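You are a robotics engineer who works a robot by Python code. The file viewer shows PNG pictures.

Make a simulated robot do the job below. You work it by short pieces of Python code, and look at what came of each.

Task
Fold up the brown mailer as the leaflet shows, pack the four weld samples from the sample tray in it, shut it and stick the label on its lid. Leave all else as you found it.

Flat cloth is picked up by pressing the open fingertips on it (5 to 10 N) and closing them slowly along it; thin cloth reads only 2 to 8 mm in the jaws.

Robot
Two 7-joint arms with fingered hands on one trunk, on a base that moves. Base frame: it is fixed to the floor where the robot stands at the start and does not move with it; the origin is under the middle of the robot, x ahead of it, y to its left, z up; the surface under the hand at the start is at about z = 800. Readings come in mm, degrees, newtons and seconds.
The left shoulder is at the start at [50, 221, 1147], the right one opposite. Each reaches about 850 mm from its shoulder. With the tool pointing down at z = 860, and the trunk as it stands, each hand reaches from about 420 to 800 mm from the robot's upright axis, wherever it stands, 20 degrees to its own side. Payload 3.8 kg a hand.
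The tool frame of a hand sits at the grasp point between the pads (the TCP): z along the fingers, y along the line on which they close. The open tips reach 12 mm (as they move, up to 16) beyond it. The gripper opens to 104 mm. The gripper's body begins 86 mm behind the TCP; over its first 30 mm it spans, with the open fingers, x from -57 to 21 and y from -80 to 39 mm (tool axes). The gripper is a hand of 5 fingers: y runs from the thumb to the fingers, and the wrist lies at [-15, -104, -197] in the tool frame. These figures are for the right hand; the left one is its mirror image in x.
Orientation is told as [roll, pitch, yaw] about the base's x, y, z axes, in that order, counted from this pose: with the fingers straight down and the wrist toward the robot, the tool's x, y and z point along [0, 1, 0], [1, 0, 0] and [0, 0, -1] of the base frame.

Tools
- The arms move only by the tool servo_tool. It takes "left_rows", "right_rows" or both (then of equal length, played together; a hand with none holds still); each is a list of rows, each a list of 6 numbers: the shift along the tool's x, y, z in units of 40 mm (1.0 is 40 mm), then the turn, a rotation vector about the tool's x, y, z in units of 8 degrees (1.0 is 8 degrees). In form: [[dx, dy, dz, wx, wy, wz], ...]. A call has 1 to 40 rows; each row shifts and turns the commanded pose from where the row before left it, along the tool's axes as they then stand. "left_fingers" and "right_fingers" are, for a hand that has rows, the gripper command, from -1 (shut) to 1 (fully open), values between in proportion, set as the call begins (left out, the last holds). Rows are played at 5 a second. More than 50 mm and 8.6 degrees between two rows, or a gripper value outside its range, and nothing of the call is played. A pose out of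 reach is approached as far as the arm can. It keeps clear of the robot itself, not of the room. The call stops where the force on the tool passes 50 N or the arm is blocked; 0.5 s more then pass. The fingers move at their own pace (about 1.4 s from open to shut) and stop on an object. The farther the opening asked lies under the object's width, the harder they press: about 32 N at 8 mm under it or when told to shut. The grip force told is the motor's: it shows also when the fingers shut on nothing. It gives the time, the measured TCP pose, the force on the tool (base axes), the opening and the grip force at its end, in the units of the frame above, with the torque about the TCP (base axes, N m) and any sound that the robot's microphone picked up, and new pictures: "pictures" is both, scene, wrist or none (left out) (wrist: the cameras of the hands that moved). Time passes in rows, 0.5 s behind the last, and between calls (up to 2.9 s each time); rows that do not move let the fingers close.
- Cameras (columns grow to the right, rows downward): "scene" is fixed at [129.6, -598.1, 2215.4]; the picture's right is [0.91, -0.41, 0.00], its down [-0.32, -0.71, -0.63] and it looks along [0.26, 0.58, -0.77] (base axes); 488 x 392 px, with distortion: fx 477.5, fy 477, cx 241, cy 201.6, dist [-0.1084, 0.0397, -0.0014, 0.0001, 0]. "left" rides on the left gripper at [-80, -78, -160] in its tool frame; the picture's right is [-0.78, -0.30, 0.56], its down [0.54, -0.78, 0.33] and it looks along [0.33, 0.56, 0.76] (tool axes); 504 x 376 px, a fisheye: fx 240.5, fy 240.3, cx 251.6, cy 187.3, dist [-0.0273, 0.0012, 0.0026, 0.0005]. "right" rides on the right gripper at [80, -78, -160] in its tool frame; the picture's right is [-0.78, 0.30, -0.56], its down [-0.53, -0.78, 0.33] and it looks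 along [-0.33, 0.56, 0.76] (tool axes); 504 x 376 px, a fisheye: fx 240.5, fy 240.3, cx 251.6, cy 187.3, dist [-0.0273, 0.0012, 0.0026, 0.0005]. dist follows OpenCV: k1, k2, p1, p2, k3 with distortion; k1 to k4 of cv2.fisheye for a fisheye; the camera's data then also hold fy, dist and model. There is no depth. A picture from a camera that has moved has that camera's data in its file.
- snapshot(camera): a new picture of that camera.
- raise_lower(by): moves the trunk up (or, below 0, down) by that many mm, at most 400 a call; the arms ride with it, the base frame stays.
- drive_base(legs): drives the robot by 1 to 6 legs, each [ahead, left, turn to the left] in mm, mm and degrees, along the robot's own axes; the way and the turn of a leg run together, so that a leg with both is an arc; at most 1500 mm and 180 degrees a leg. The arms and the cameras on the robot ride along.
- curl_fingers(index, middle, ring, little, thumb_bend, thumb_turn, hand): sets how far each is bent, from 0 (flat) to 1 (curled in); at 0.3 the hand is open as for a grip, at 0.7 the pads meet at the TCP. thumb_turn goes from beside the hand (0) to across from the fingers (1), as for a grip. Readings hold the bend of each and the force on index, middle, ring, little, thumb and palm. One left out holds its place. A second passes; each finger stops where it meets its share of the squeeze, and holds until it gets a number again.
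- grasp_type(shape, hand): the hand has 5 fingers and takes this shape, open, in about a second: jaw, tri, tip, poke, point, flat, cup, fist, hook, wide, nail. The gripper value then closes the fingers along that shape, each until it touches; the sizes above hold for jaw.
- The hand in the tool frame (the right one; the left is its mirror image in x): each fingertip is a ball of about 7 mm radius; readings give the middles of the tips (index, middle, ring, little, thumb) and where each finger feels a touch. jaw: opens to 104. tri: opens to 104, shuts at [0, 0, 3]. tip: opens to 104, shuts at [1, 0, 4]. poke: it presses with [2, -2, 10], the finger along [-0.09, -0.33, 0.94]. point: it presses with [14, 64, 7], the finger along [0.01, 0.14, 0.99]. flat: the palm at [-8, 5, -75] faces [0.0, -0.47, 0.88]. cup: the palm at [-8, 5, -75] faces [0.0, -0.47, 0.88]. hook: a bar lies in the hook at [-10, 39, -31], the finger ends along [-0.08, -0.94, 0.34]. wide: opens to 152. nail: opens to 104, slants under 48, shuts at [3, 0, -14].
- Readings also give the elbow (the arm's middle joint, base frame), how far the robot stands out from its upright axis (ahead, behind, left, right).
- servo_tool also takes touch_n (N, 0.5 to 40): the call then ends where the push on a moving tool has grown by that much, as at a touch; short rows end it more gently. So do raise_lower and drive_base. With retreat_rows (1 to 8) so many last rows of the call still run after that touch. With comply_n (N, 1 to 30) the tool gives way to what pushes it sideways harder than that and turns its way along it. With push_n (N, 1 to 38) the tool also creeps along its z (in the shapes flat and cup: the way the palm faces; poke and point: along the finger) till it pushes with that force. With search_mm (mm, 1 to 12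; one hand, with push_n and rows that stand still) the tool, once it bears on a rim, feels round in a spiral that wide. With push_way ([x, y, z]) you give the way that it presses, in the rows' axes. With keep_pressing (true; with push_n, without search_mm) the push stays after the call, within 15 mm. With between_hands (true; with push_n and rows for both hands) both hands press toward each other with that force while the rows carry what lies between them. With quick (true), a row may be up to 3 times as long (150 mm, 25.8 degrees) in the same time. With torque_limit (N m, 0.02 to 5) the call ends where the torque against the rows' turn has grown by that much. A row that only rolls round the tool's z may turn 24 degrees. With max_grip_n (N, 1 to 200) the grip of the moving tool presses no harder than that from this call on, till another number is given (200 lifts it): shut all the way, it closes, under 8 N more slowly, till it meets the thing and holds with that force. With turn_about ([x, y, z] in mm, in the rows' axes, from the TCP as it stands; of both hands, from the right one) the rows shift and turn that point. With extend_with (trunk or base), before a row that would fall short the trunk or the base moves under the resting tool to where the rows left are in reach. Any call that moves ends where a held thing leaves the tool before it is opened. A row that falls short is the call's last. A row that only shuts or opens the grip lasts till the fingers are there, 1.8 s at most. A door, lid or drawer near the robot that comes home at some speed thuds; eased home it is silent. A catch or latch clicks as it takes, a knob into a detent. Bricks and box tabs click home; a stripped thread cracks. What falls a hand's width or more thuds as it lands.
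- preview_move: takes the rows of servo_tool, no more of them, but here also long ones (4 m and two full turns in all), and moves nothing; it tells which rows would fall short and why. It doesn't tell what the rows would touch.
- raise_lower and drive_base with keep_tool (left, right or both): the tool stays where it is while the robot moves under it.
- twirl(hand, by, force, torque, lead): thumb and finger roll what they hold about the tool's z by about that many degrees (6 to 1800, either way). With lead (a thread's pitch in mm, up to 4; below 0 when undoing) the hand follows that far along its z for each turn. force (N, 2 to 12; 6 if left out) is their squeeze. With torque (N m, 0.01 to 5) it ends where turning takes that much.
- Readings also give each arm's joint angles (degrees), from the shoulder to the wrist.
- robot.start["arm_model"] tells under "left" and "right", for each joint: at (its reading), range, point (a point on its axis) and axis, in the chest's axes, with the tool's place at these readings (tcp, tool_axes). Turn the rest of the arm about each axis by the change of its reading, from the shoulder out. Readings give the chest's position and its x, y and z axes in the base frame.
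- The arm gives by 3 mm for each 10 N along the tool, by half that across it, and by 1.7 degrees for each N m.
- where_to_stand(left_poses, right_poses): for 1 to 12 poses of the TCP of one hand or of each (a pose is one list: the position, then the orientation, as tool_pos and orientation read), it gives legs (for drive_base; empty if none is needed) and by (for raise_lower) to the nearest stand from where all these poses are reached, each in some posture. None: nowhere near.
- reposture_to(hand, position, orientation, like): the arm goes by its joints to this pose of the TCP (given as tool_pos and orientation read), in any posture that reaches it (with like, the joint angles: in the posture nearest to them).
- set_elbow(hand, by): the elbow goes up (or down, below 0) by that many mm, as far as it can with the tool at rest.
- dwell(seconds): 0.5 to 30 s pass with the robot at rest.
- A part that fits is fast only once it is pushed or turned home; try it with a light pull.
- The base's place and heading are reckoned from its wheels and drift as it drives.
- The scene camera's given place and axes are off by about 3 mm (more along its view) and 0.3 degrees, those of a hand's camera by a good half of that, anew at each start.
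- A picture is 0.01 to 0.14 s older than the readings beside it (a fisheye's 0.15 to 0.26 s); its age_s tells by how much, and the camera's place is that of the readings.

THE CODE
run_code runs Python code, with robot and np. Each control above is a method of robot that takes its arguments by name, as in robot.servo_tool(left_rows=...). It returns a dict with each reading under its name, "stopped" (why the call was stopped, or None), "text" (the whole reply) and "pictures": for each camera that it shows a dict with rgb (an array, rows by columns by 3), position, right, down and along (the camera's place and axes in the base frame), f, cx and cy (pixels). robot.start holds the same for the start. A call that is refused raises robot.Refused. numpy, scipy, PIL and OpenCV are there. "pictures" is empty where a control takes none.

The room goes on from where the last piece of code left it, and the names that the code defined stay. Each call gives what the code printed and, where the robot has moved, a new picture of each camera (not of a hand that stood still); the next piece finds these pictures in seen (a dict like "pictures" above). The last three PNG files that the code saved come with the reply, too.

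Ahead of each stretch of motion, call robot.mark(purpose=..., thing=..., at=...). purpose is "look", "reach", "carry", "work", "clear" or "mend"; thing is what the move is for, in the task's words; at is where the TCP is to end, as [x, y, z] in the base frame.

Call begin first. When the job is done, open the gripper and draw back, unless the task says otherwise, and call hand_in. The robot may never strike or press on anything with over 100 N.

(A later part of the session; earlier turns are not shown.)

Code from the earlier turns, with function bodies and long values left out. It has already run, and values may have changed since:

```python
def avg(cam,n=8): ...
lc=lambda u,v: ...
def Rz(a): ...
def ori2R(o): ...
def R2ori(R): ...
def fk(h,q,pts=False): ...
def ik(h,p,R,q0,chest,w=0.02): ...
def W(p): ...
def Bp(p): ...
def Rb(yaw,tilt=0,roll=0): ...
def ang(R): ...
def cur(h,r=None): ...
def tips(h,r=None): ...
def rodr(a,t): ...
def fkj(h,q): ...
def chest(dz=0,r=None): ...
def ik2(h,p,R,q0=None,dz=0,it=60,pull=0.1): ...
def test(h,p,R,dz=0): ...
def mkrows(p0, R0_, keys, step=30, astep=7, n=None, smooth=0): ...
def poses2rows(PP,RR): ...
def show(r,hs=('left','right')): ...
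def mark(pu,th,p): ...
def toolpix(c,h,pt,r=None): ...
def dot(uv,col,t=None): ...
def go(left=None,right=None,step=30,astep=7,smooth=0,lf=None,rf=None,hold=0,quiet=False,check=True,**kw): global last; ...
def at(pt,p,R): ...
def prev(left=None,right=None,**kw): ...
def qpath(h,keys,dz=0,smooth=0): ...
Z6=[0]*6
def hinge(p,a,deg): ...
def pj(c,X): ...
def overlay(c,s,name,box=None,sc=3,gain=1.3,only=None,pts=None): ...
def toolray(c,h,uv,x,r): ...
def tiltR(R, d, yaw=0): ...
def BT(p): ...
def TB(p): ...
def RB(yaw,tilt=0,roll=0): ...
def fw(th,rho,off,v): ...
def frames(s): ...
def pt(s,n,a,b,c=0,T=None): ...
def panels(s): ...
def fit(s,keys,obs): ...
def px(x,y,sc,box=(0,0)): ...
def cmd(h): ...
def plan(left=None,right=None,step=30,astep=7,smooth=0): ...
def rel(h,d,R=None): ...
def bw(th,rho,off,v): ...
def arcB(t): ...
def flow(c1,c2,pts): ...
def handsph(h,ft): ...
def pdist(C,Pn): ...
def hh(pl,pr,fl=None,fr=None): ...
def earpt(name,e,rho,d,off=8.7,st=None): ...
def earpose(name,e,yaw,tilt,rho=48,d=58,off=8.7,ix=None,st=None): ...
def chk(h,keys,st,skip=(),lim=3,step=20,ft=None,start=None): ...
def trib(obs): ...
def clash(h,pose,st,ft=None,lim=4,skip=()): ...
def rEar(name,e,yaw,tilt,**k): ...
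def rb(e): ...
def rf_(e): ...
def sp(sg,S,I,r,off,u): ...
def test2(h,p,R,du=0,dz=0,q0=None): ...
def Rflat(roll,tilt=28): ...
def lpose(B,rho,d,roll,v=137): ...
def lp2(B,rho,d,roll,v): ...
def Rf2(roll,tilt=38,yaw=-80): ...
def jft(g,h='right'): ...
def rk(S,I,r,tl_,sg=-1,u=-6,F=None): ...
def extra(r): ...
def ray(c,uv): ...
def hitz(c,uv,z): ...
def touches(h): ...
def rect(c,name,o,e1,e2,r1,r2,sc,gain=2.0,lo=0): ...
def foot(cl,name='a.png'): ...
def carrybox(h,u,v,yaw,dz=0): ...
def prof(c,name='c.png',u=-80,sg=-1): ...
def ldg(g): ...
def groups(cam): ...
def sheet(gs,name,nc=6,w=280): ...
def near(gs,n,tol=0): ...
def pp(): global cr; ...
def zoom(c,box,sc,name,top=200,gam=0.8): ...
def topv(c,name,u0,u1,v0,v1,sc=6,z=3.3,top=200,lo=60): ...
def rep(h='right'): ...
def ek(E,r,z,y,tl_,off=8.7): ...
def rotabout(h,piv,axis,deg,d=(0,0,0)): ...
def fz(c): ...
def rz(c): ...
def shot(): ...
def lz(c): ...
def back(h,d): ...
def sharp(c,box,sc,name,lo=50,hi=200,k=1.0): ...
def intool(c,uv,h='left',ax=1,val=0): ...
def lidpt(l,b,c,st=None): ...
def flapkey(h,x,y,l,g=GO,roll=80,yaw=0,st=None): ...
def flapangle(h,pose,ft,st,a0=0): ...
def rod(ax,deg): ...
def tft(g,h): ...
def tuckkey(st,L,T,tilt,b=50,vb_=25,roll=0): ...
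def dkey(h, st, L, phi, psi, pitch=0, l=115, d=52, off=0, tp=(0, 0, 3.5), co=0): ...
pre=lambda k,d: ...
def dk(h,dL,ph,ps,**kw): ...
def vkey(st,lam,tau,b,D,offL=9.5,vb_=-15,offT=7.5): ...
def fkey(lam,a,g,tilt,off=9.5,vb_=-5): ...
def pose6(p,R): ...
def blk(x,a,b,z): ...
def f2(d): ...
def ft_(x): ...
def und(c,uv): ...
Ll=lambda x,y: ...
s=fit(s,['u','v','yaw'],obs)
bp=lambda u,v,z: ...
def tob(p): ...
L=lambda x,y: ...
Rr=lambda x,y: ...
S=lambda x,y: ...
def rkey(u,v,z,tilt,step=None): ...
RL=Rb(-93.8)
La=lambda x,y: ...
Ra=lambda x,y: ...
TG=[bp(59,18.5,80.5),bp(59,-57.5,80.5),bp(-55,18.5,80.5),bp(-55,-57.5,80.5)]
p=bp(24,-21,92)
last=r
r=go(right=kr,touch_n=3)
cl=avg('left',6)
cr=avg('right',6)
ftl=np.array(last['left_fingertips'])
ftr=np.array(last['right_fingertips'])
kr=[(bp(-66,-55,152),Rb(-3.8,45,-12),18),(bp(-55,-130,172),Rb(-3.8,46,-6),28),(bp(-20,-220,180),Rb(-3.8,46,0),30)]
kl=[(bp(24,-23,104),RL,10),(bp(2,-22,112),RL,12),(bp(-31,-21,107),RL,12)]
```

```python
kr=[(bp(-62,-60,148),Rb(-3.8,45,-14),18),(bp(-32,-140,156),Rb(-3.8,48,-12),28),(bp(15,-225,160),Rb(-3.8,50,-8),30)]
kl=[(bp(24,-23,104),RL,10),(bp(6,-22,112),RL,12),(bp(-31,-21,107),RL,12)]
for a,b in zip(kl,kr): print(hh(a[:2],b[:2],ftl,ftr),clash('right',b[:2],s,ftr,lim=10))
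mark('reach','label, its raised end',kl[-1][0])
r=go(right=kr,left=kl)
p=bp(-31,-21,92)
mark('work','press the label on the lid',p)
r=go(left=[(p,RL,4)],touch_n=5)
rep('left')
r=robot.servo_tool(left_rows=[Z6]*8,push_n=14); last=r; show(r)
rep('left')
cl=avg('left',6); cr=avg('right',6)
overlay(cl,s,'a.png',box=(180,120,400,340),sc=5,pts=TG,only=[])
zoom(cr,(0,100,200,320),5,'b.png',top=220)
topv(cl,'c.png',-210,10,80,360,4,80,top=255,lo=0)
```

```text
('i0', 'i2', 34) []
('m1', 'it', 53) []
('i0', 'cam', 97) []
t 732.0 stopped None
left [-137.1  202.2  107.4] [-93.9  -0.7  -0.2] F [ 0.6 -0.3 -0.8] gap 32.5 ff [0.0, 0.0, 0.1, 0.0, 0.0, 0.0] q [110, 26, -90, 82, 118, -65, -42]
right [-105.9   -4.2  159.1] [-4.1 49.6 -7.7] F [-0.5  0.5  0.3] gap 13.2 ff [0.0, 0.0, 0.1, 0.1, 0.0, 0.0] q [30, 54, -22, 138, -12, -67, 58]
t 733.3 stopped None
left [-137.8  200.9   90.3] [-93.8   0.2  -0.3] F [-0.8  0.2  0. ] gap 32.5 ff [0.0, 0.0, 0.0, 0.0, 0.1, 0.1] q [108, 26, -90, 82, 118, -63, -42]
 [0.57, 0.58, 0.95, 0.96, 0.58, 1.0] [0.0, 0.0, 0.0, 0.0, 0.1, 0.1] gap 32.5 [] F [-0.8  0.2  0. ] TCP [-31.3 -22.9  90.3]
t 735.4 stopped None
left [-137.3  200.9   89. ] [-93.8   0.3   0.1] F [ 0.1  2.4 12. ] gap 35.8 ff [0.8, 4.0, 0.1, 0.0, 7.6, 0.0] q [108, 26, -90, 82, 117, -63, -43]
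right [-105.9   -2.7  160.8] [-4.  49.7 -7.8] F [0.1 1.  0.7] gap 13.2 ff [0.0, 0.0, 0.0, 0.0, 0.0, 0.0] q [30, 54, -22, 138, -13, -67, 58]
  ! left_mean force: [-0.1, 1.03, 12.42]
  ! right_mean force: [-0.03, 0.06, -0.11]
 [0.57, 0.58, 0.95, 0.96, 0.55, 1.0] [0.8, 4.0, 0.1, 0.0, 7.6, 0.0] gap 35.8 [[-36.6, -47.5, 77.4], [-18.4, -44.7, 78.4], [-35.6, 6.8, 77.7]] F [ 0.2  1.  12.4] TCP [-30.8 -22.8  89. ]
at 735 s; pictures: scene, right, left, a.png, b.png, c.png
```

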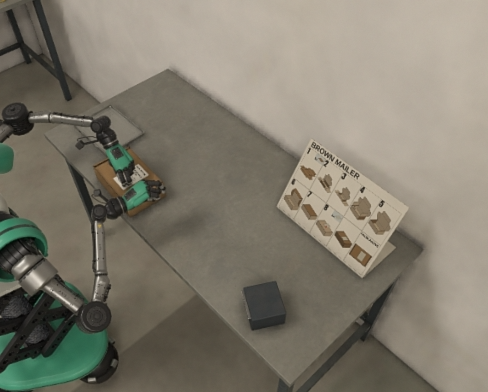

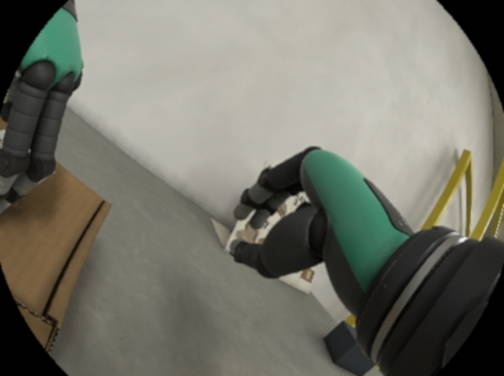

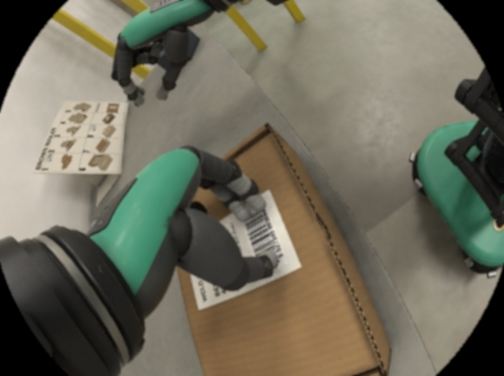

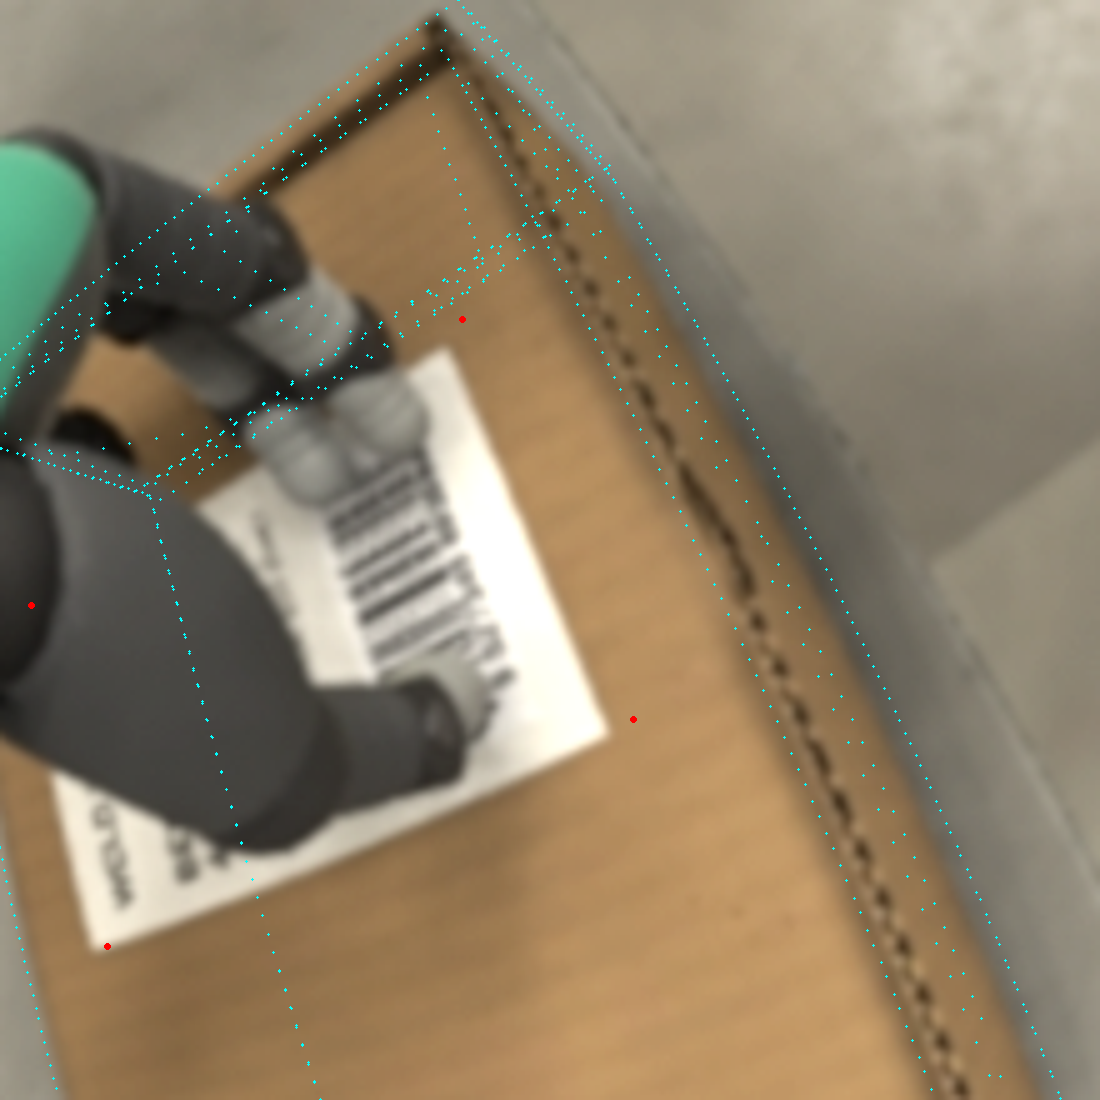

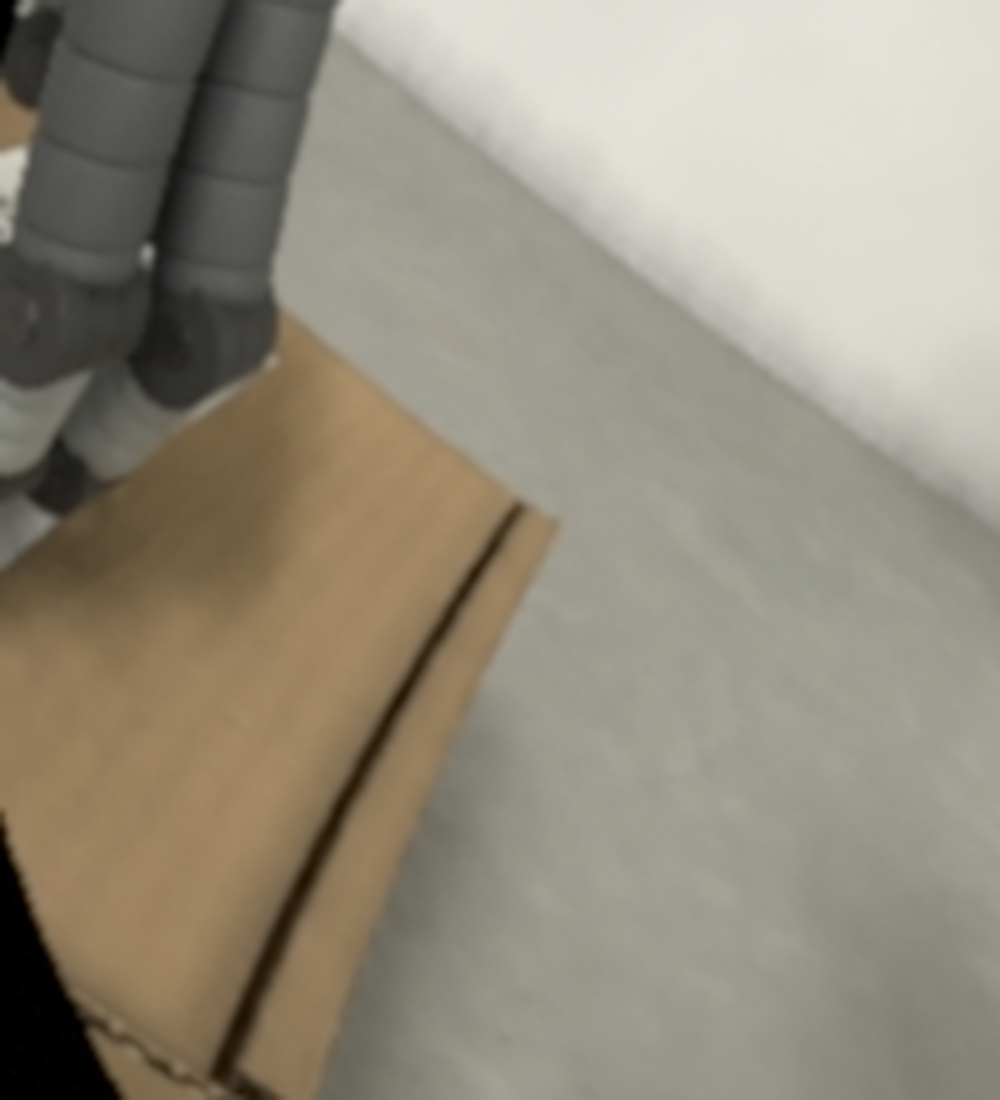

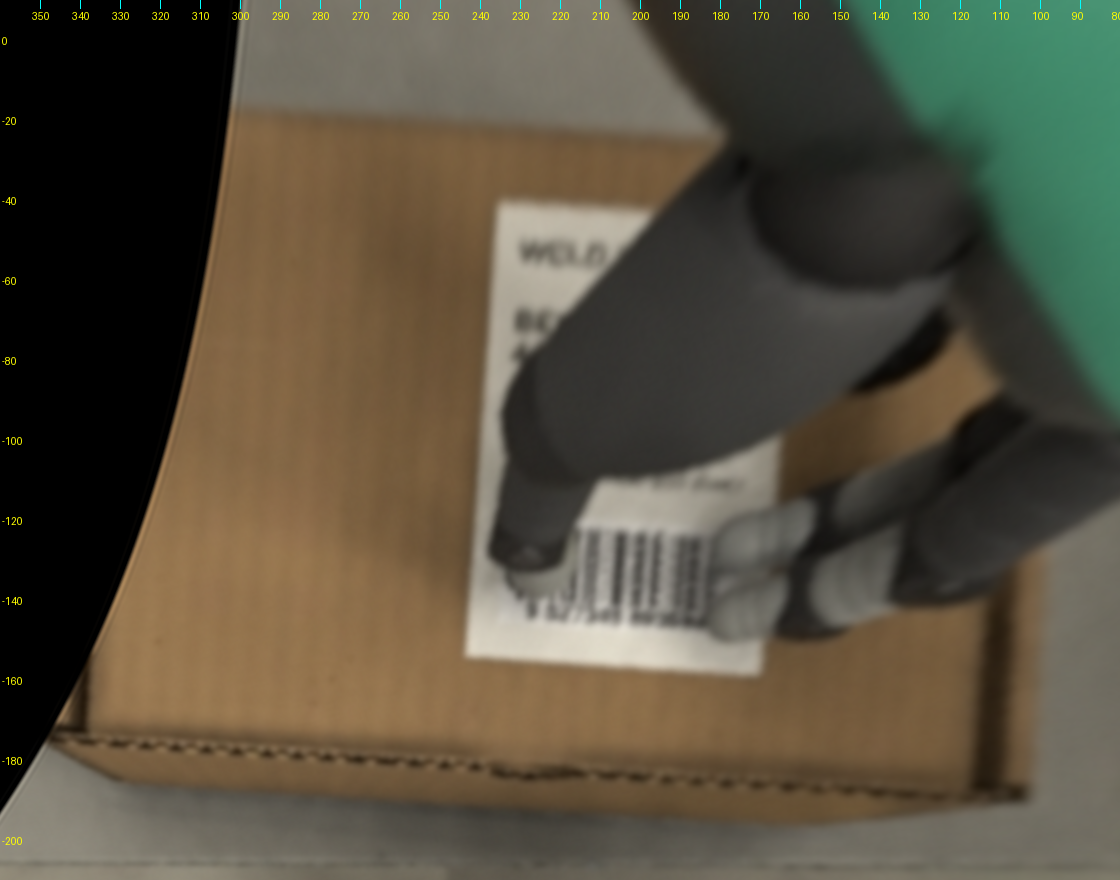

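```python
for u0,u1 in ((-31,3),(3,43)):
    p=bp(u1,-21,91)
    mark('work','press the label on the lid',p)
    r=go(left=[(bp(u0+3,-21.5,99),RL,10),(bp(u1-3,-21,99),RL,18),(p,RL,4)])
    r=robot.servo_tool(left_rows=[Z6]*6,push_n=14); last=r; show(r)
    rep('left')
cl=avg('left',6)
topv(cl,'c.png',-210,10,80,360,4,80,top=255,lo=0)
```

```text
t 736.9 stopped None
left [-102.1  199.6   91.7] [-93.7  -0.1  -0.4] F [-0.8  0.7  2.8] gap 34.7 ff [0.0, 1.9, 0.1, 0.1, 0.0, 0.0] q [106, 20, -88, 70, 118, -67, -48]
t 738.6 stopped None
left [-102.3  199.2   91.3] [-93.9  -0.2   0. ] F [-0.6  0.8 12.6] gap 33.6 ff [0.0, 5.7, 0.0, 0.0, 7.0, 0.0] q [106, 20, -88, 70, 117, -67, -48]
right [-106.3   -3.4  159.6] [-4.1 49.8 -7.7] F [-0.  -0.3  0.6] gap 13.2 ff [0.0, 0.0, 0.0, 0.1, 0.0, 0.0] q [30, 54, -22, 138, -13, -67, 58]
  ! left_mean force: [-0.72, -0.19, 12.11]
  ! right_mean force: [0.06, 0.16, 0.08]
 [0.57, 0.58, 0.95, 0.96, 0.57, 1.0] [0.0, 5.7, 0.0, 0.0, 7.0, 0.0] gap 33.6 [[17.2, -44.2, 80.3], [0.8, 5.5, 79.4]] F [-0.7  0.1 12.1] TCP [  4.2 -22.1  91.3]
t 740.3 stopped None
left [-62.3 196.4  92.4] [-93.8  -0.3  -0.3] F [-0.9  1.   5. ] gap 34.3 ff [0.3, 1.2, 0.1, 0.0, 4.2, 0.0] q [105, 12, -86, 54, 118, -72, -55]
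t 741.9 stopped None
left [-62.3 196.   92.3] [-93.7   0.1   0.1] F [-0.9  1.  13.4] gap 34.1 ff [0.1, 8.2, 0.0, 0.1, 5.4, 0.0] q [105, 13, -85, 54, 118, -72, -55]
right [-106.5   -3.2  159.8] [-4.1 49.8 -7.7] F [ 0.1 -1.2  0.6] gap 13.2 ff [0.1, 0.0, 0.1, 0.0, 0.0, 0.0] q [30, 54, -22, 138, -13, -67, 58]
  ! left_mean force: [-0.97, 0.36, 12.23]
  ! right_mean force: [-0.22, 0.0, -0.07]
 [0.57, 0.58, 0.95, 0.96, 0.56, 1.0] [0.1, 8.2, 0.0, 0.1, 5.4, 0.0] gap 34.1 [[57.9, -44.2, 81.6], [39.7, 5.5, 80.5]] F [-0.8  0.7 12.2] TCP [ 44.3 -22.6  92.3]
at 742 s; pictures: scene, left, c.png
```

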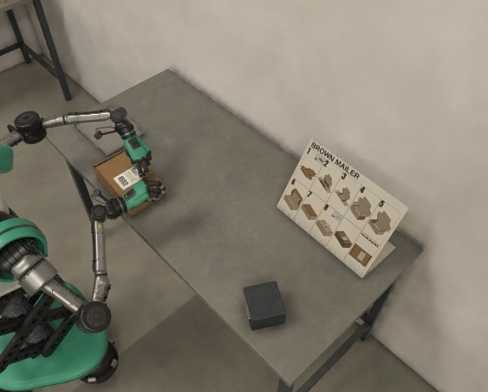

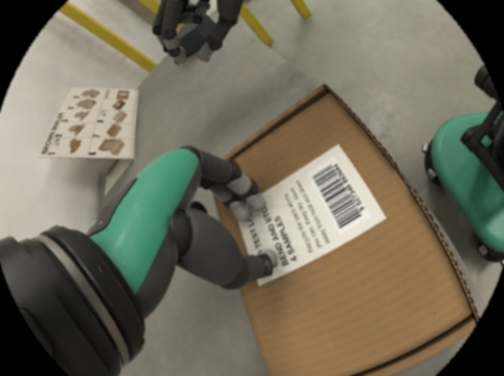

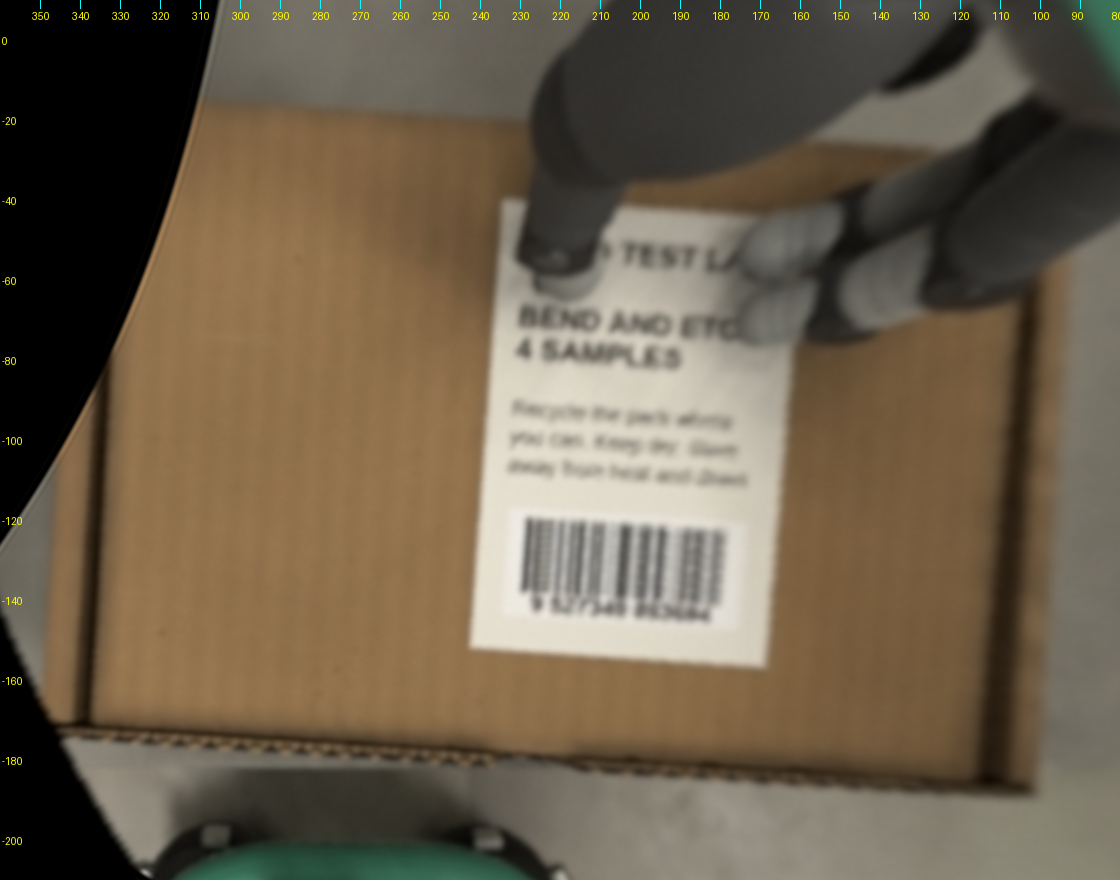

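```python
kl1=[(bp(44,-18,125),RL,16)]
kr1=[(bp(20,-232,180),Rb(-3.8,48,-7),16)]
kl2=[(bp(30,50,185),Rb(-88,4),32),(bp(10,150,230),Rb(-75,10),36)]
kr2=[(bp(30,-255,215),Rb(-2,46,-5),32),(bp(40,-280,245),Rb(0,45,0),36)]
print(prev(left=kl1+kl2,right=kr1+kr2))
mark('clear','mailer',kl2[-1][0])
r=go(left=kl1,right=kr1)
cl0=avg('left',6)
r=go(left=kl2,right=kr2,lf=1,rf=1,smooth=1)
cl=avg('left',8); cs=avg('scene',8)
topv(cl0,'a.png',-210,10,80,360,4,80,top=255,lo=0)
zoom(cl,(190,60,400,270),5,'b.png',top=255,gam=1)
zoom(cs,(60,95,190,225),7,'c.png',top=230,gam=0.9)
```

```text
9 rows: every row is in reach
None
t 743.7 stopped None
left [-62.4 199.5 124.3] [-93.8  -0.2  -0.3] F [-0.2  0.2 -0.4] gap 34.7 ff [0.0, 0.1, 0.1, 0.0, 0.0, 0.0] q [108, 12, -83, 53, 118, -76, -54]
right [-101.5  -11.9  181.7] [-3.8 48.1 -6.9] F [ 0.6  0.6 -0.7] gap 13.2 ff [0.0, 0.1, 0.0, 0.0, 0.0, 0.1] q [33, 56, -19, 137, -4, -68, 56]
t 745.3 stopped None
left [-83.6 370.9 231.1] [-75.   10.3   0. ] F [ 0.4 -0.1 -0.4] gap 97.5 ff [0.1, 0.0, 0.0, 0.1, 0.1, 0.1] q [112, 47, -77, 80, 122, -73, -40]
right [-85.3 -59.6 245.3] [ 0.4 45.  -0.3] F [-0.2 -1.1  0. ] gap 101.5 ff [0.0, 0.1, 0.0, 0.0, 0.0, 0.0] q [34, 69, -2, 129, 30, -53, 48]
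at 746 s; pictures: scene, right, left, a.png, b.png, c.png
```

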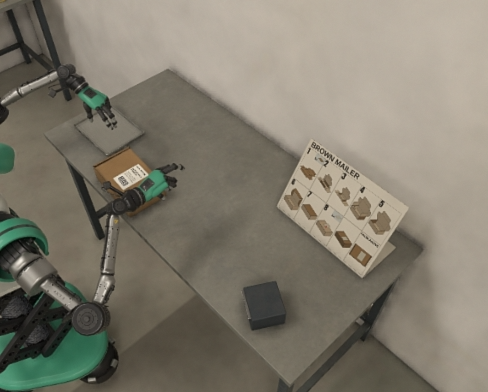

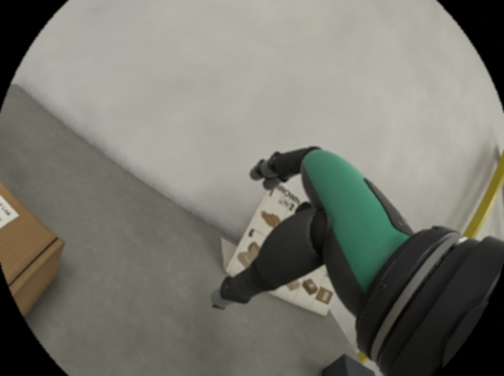

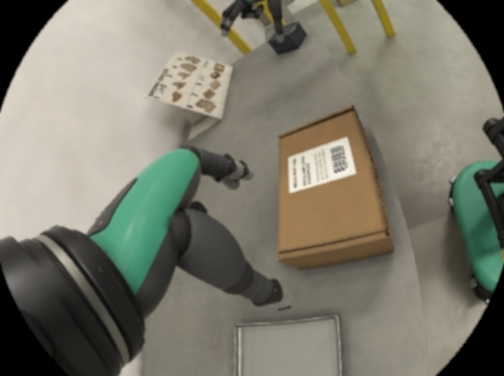

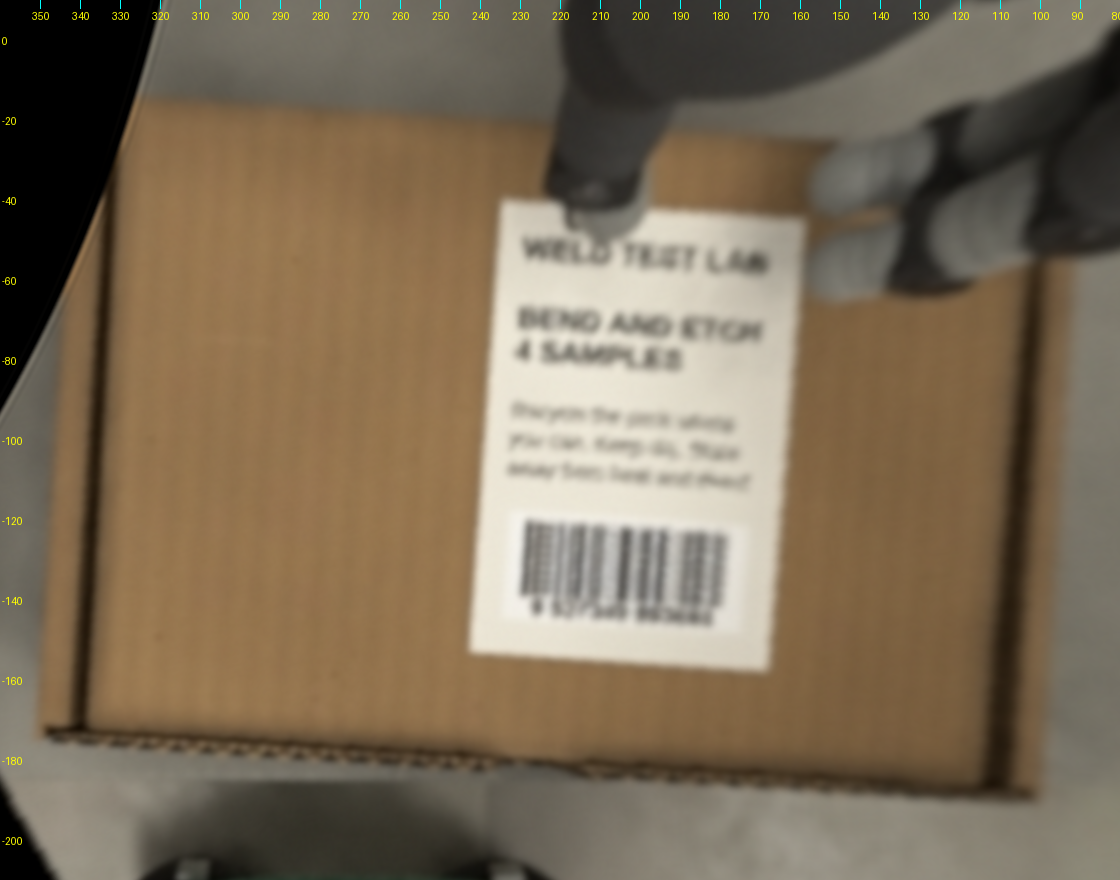

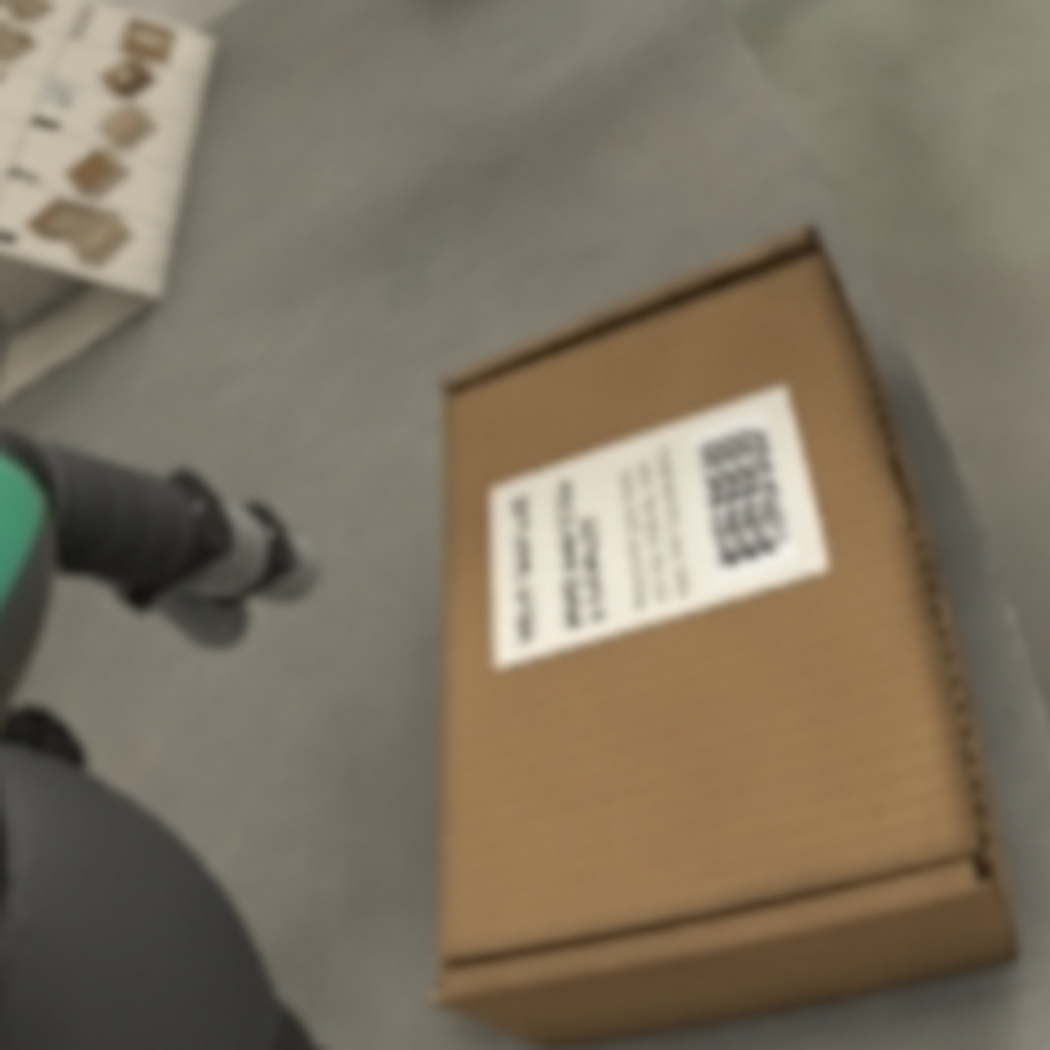

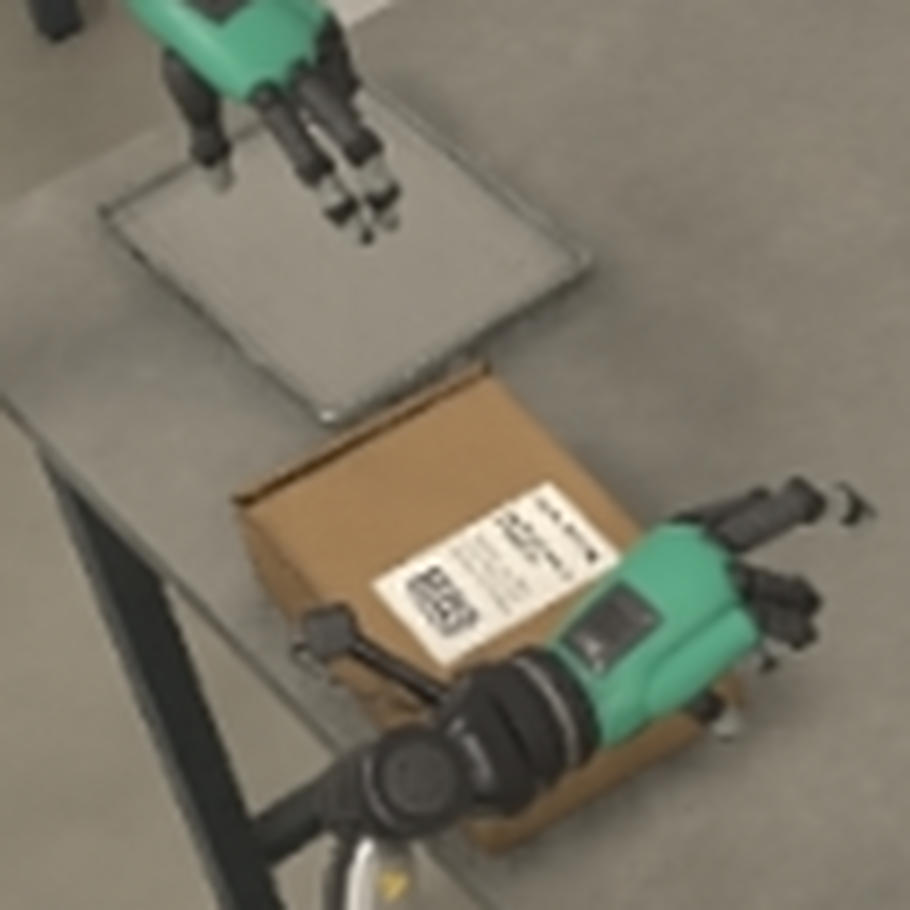

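```python
from PIL import Image
a=np.asarray(robot.start['pictures']['scene']['rgb']).astype(np.uint8); b=np.clip(cs['rgb'],0,255).astype(np.uint8)
im=np.vstack([a[50:392],b[50:392]])
Image.fromarray(im).resize((im.shape[1]*2,im.shape[0]*2),Image.BICUBIC).save('a.png')
zoom(cl,(220,250,360,376),7,'b.png',top=220,gam=1)
zoom(cs,(270,135,415,285),7,'c.png',top=230,gam=1)
```

```text
at 746 s; pictures: a.png, b.png, c.png
```

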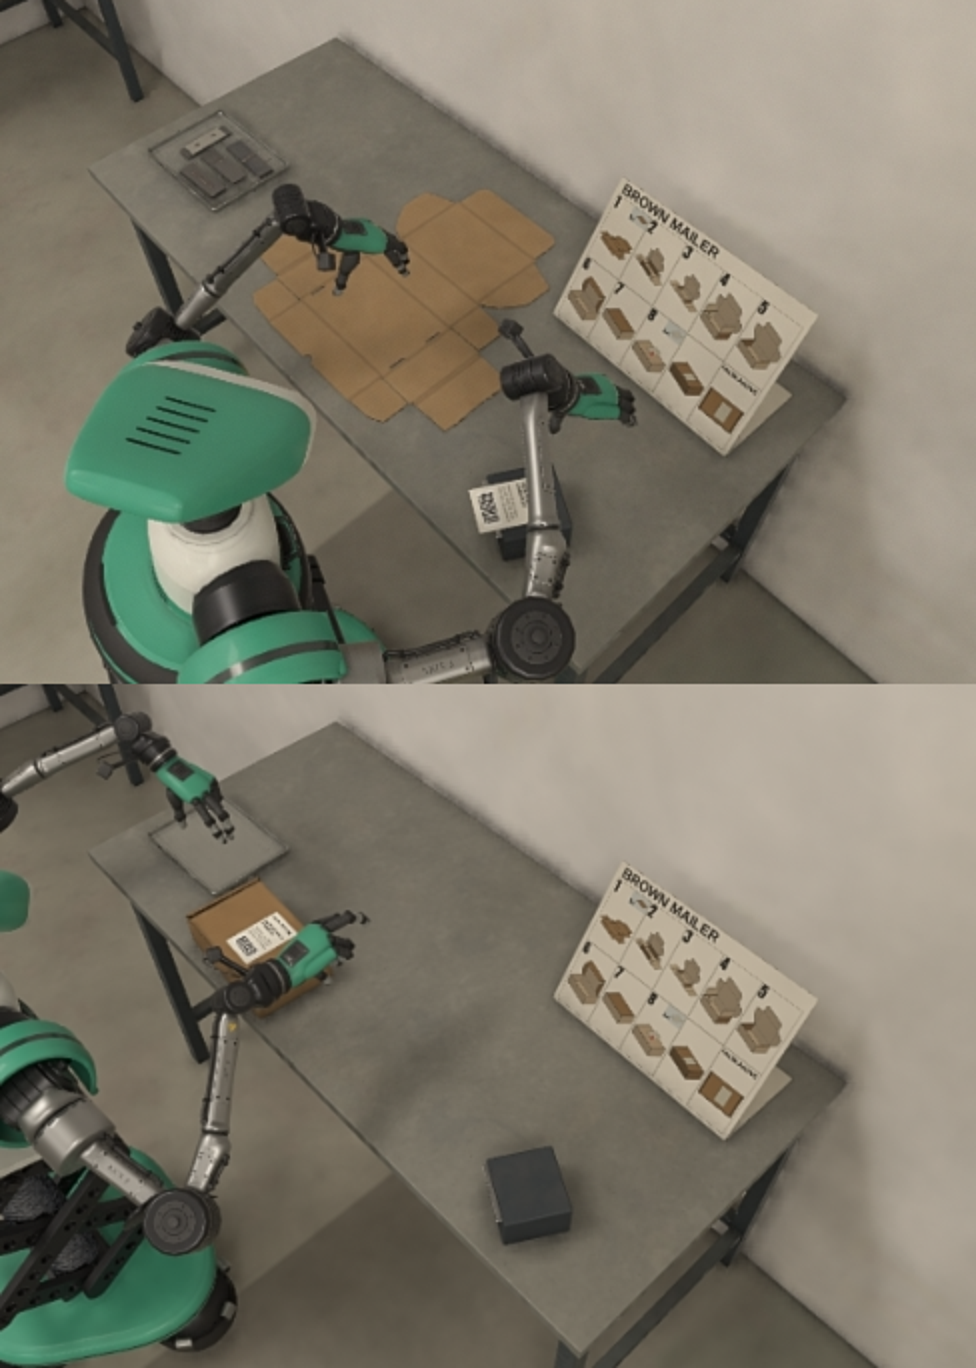

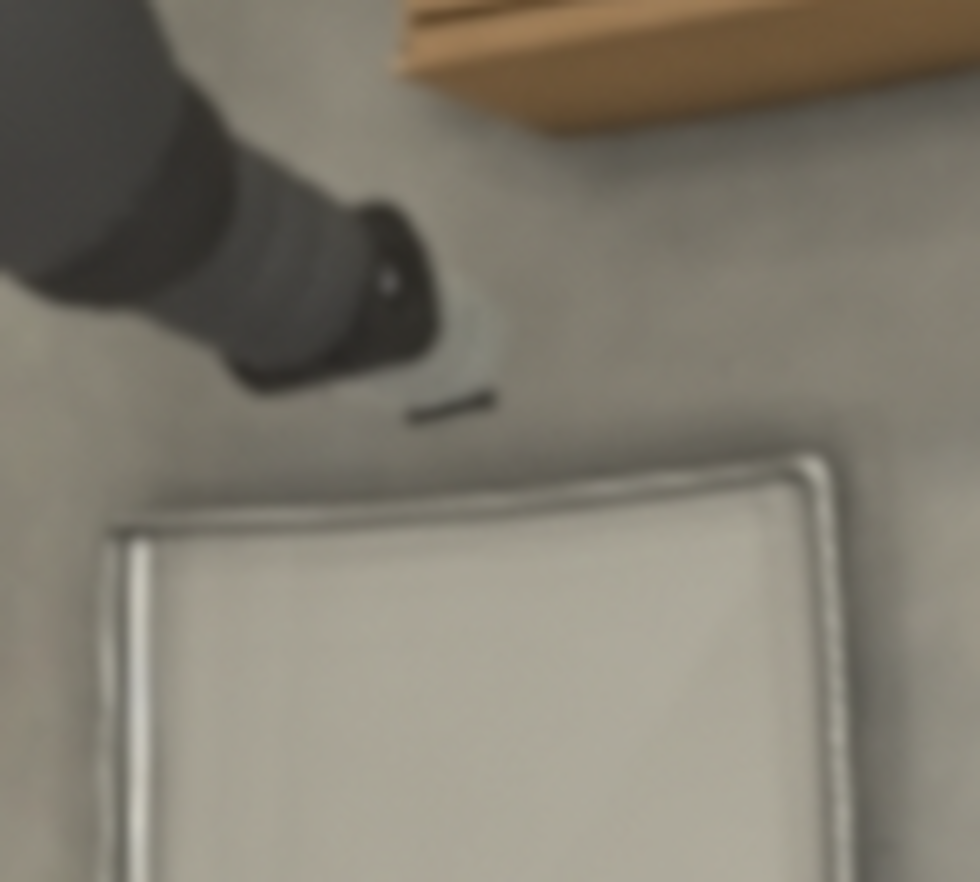

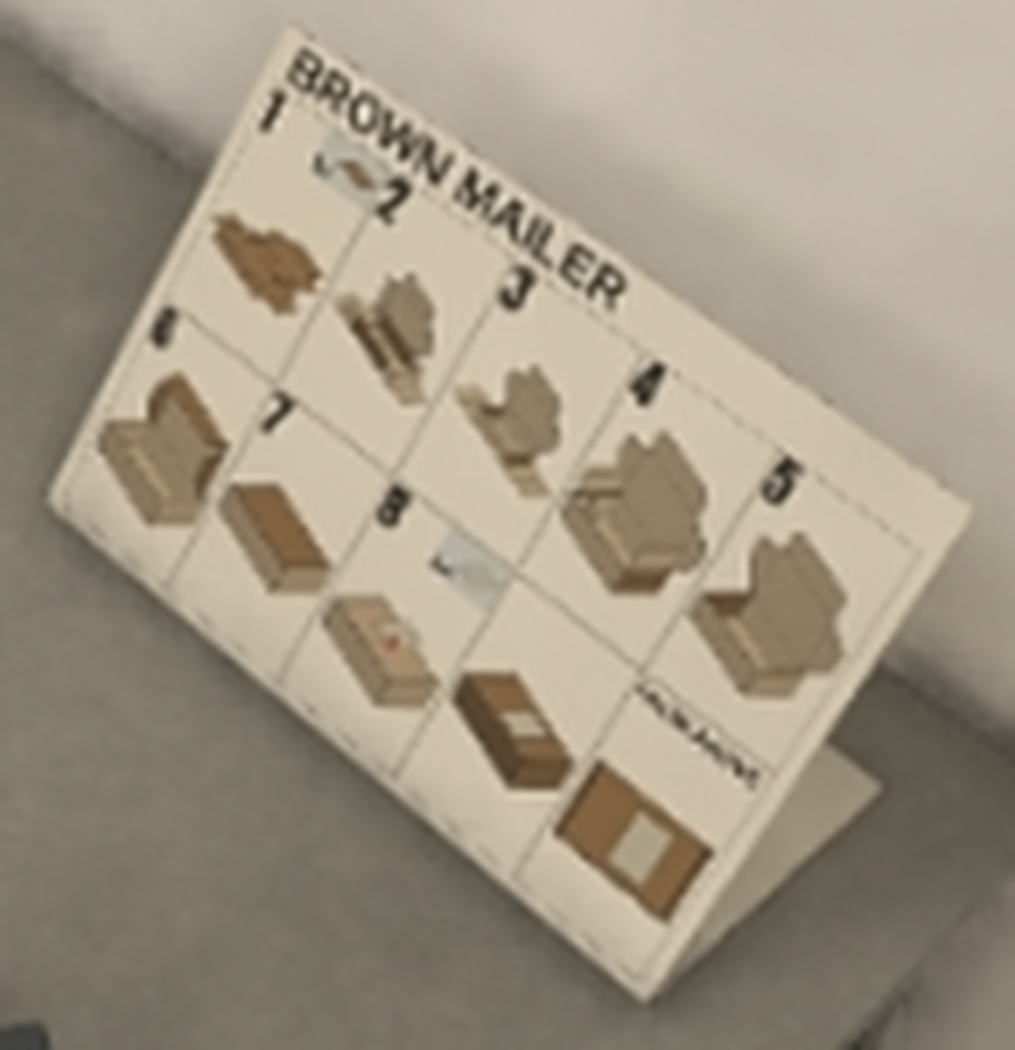

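Request:
hand_in()

```text
Handed in.
```

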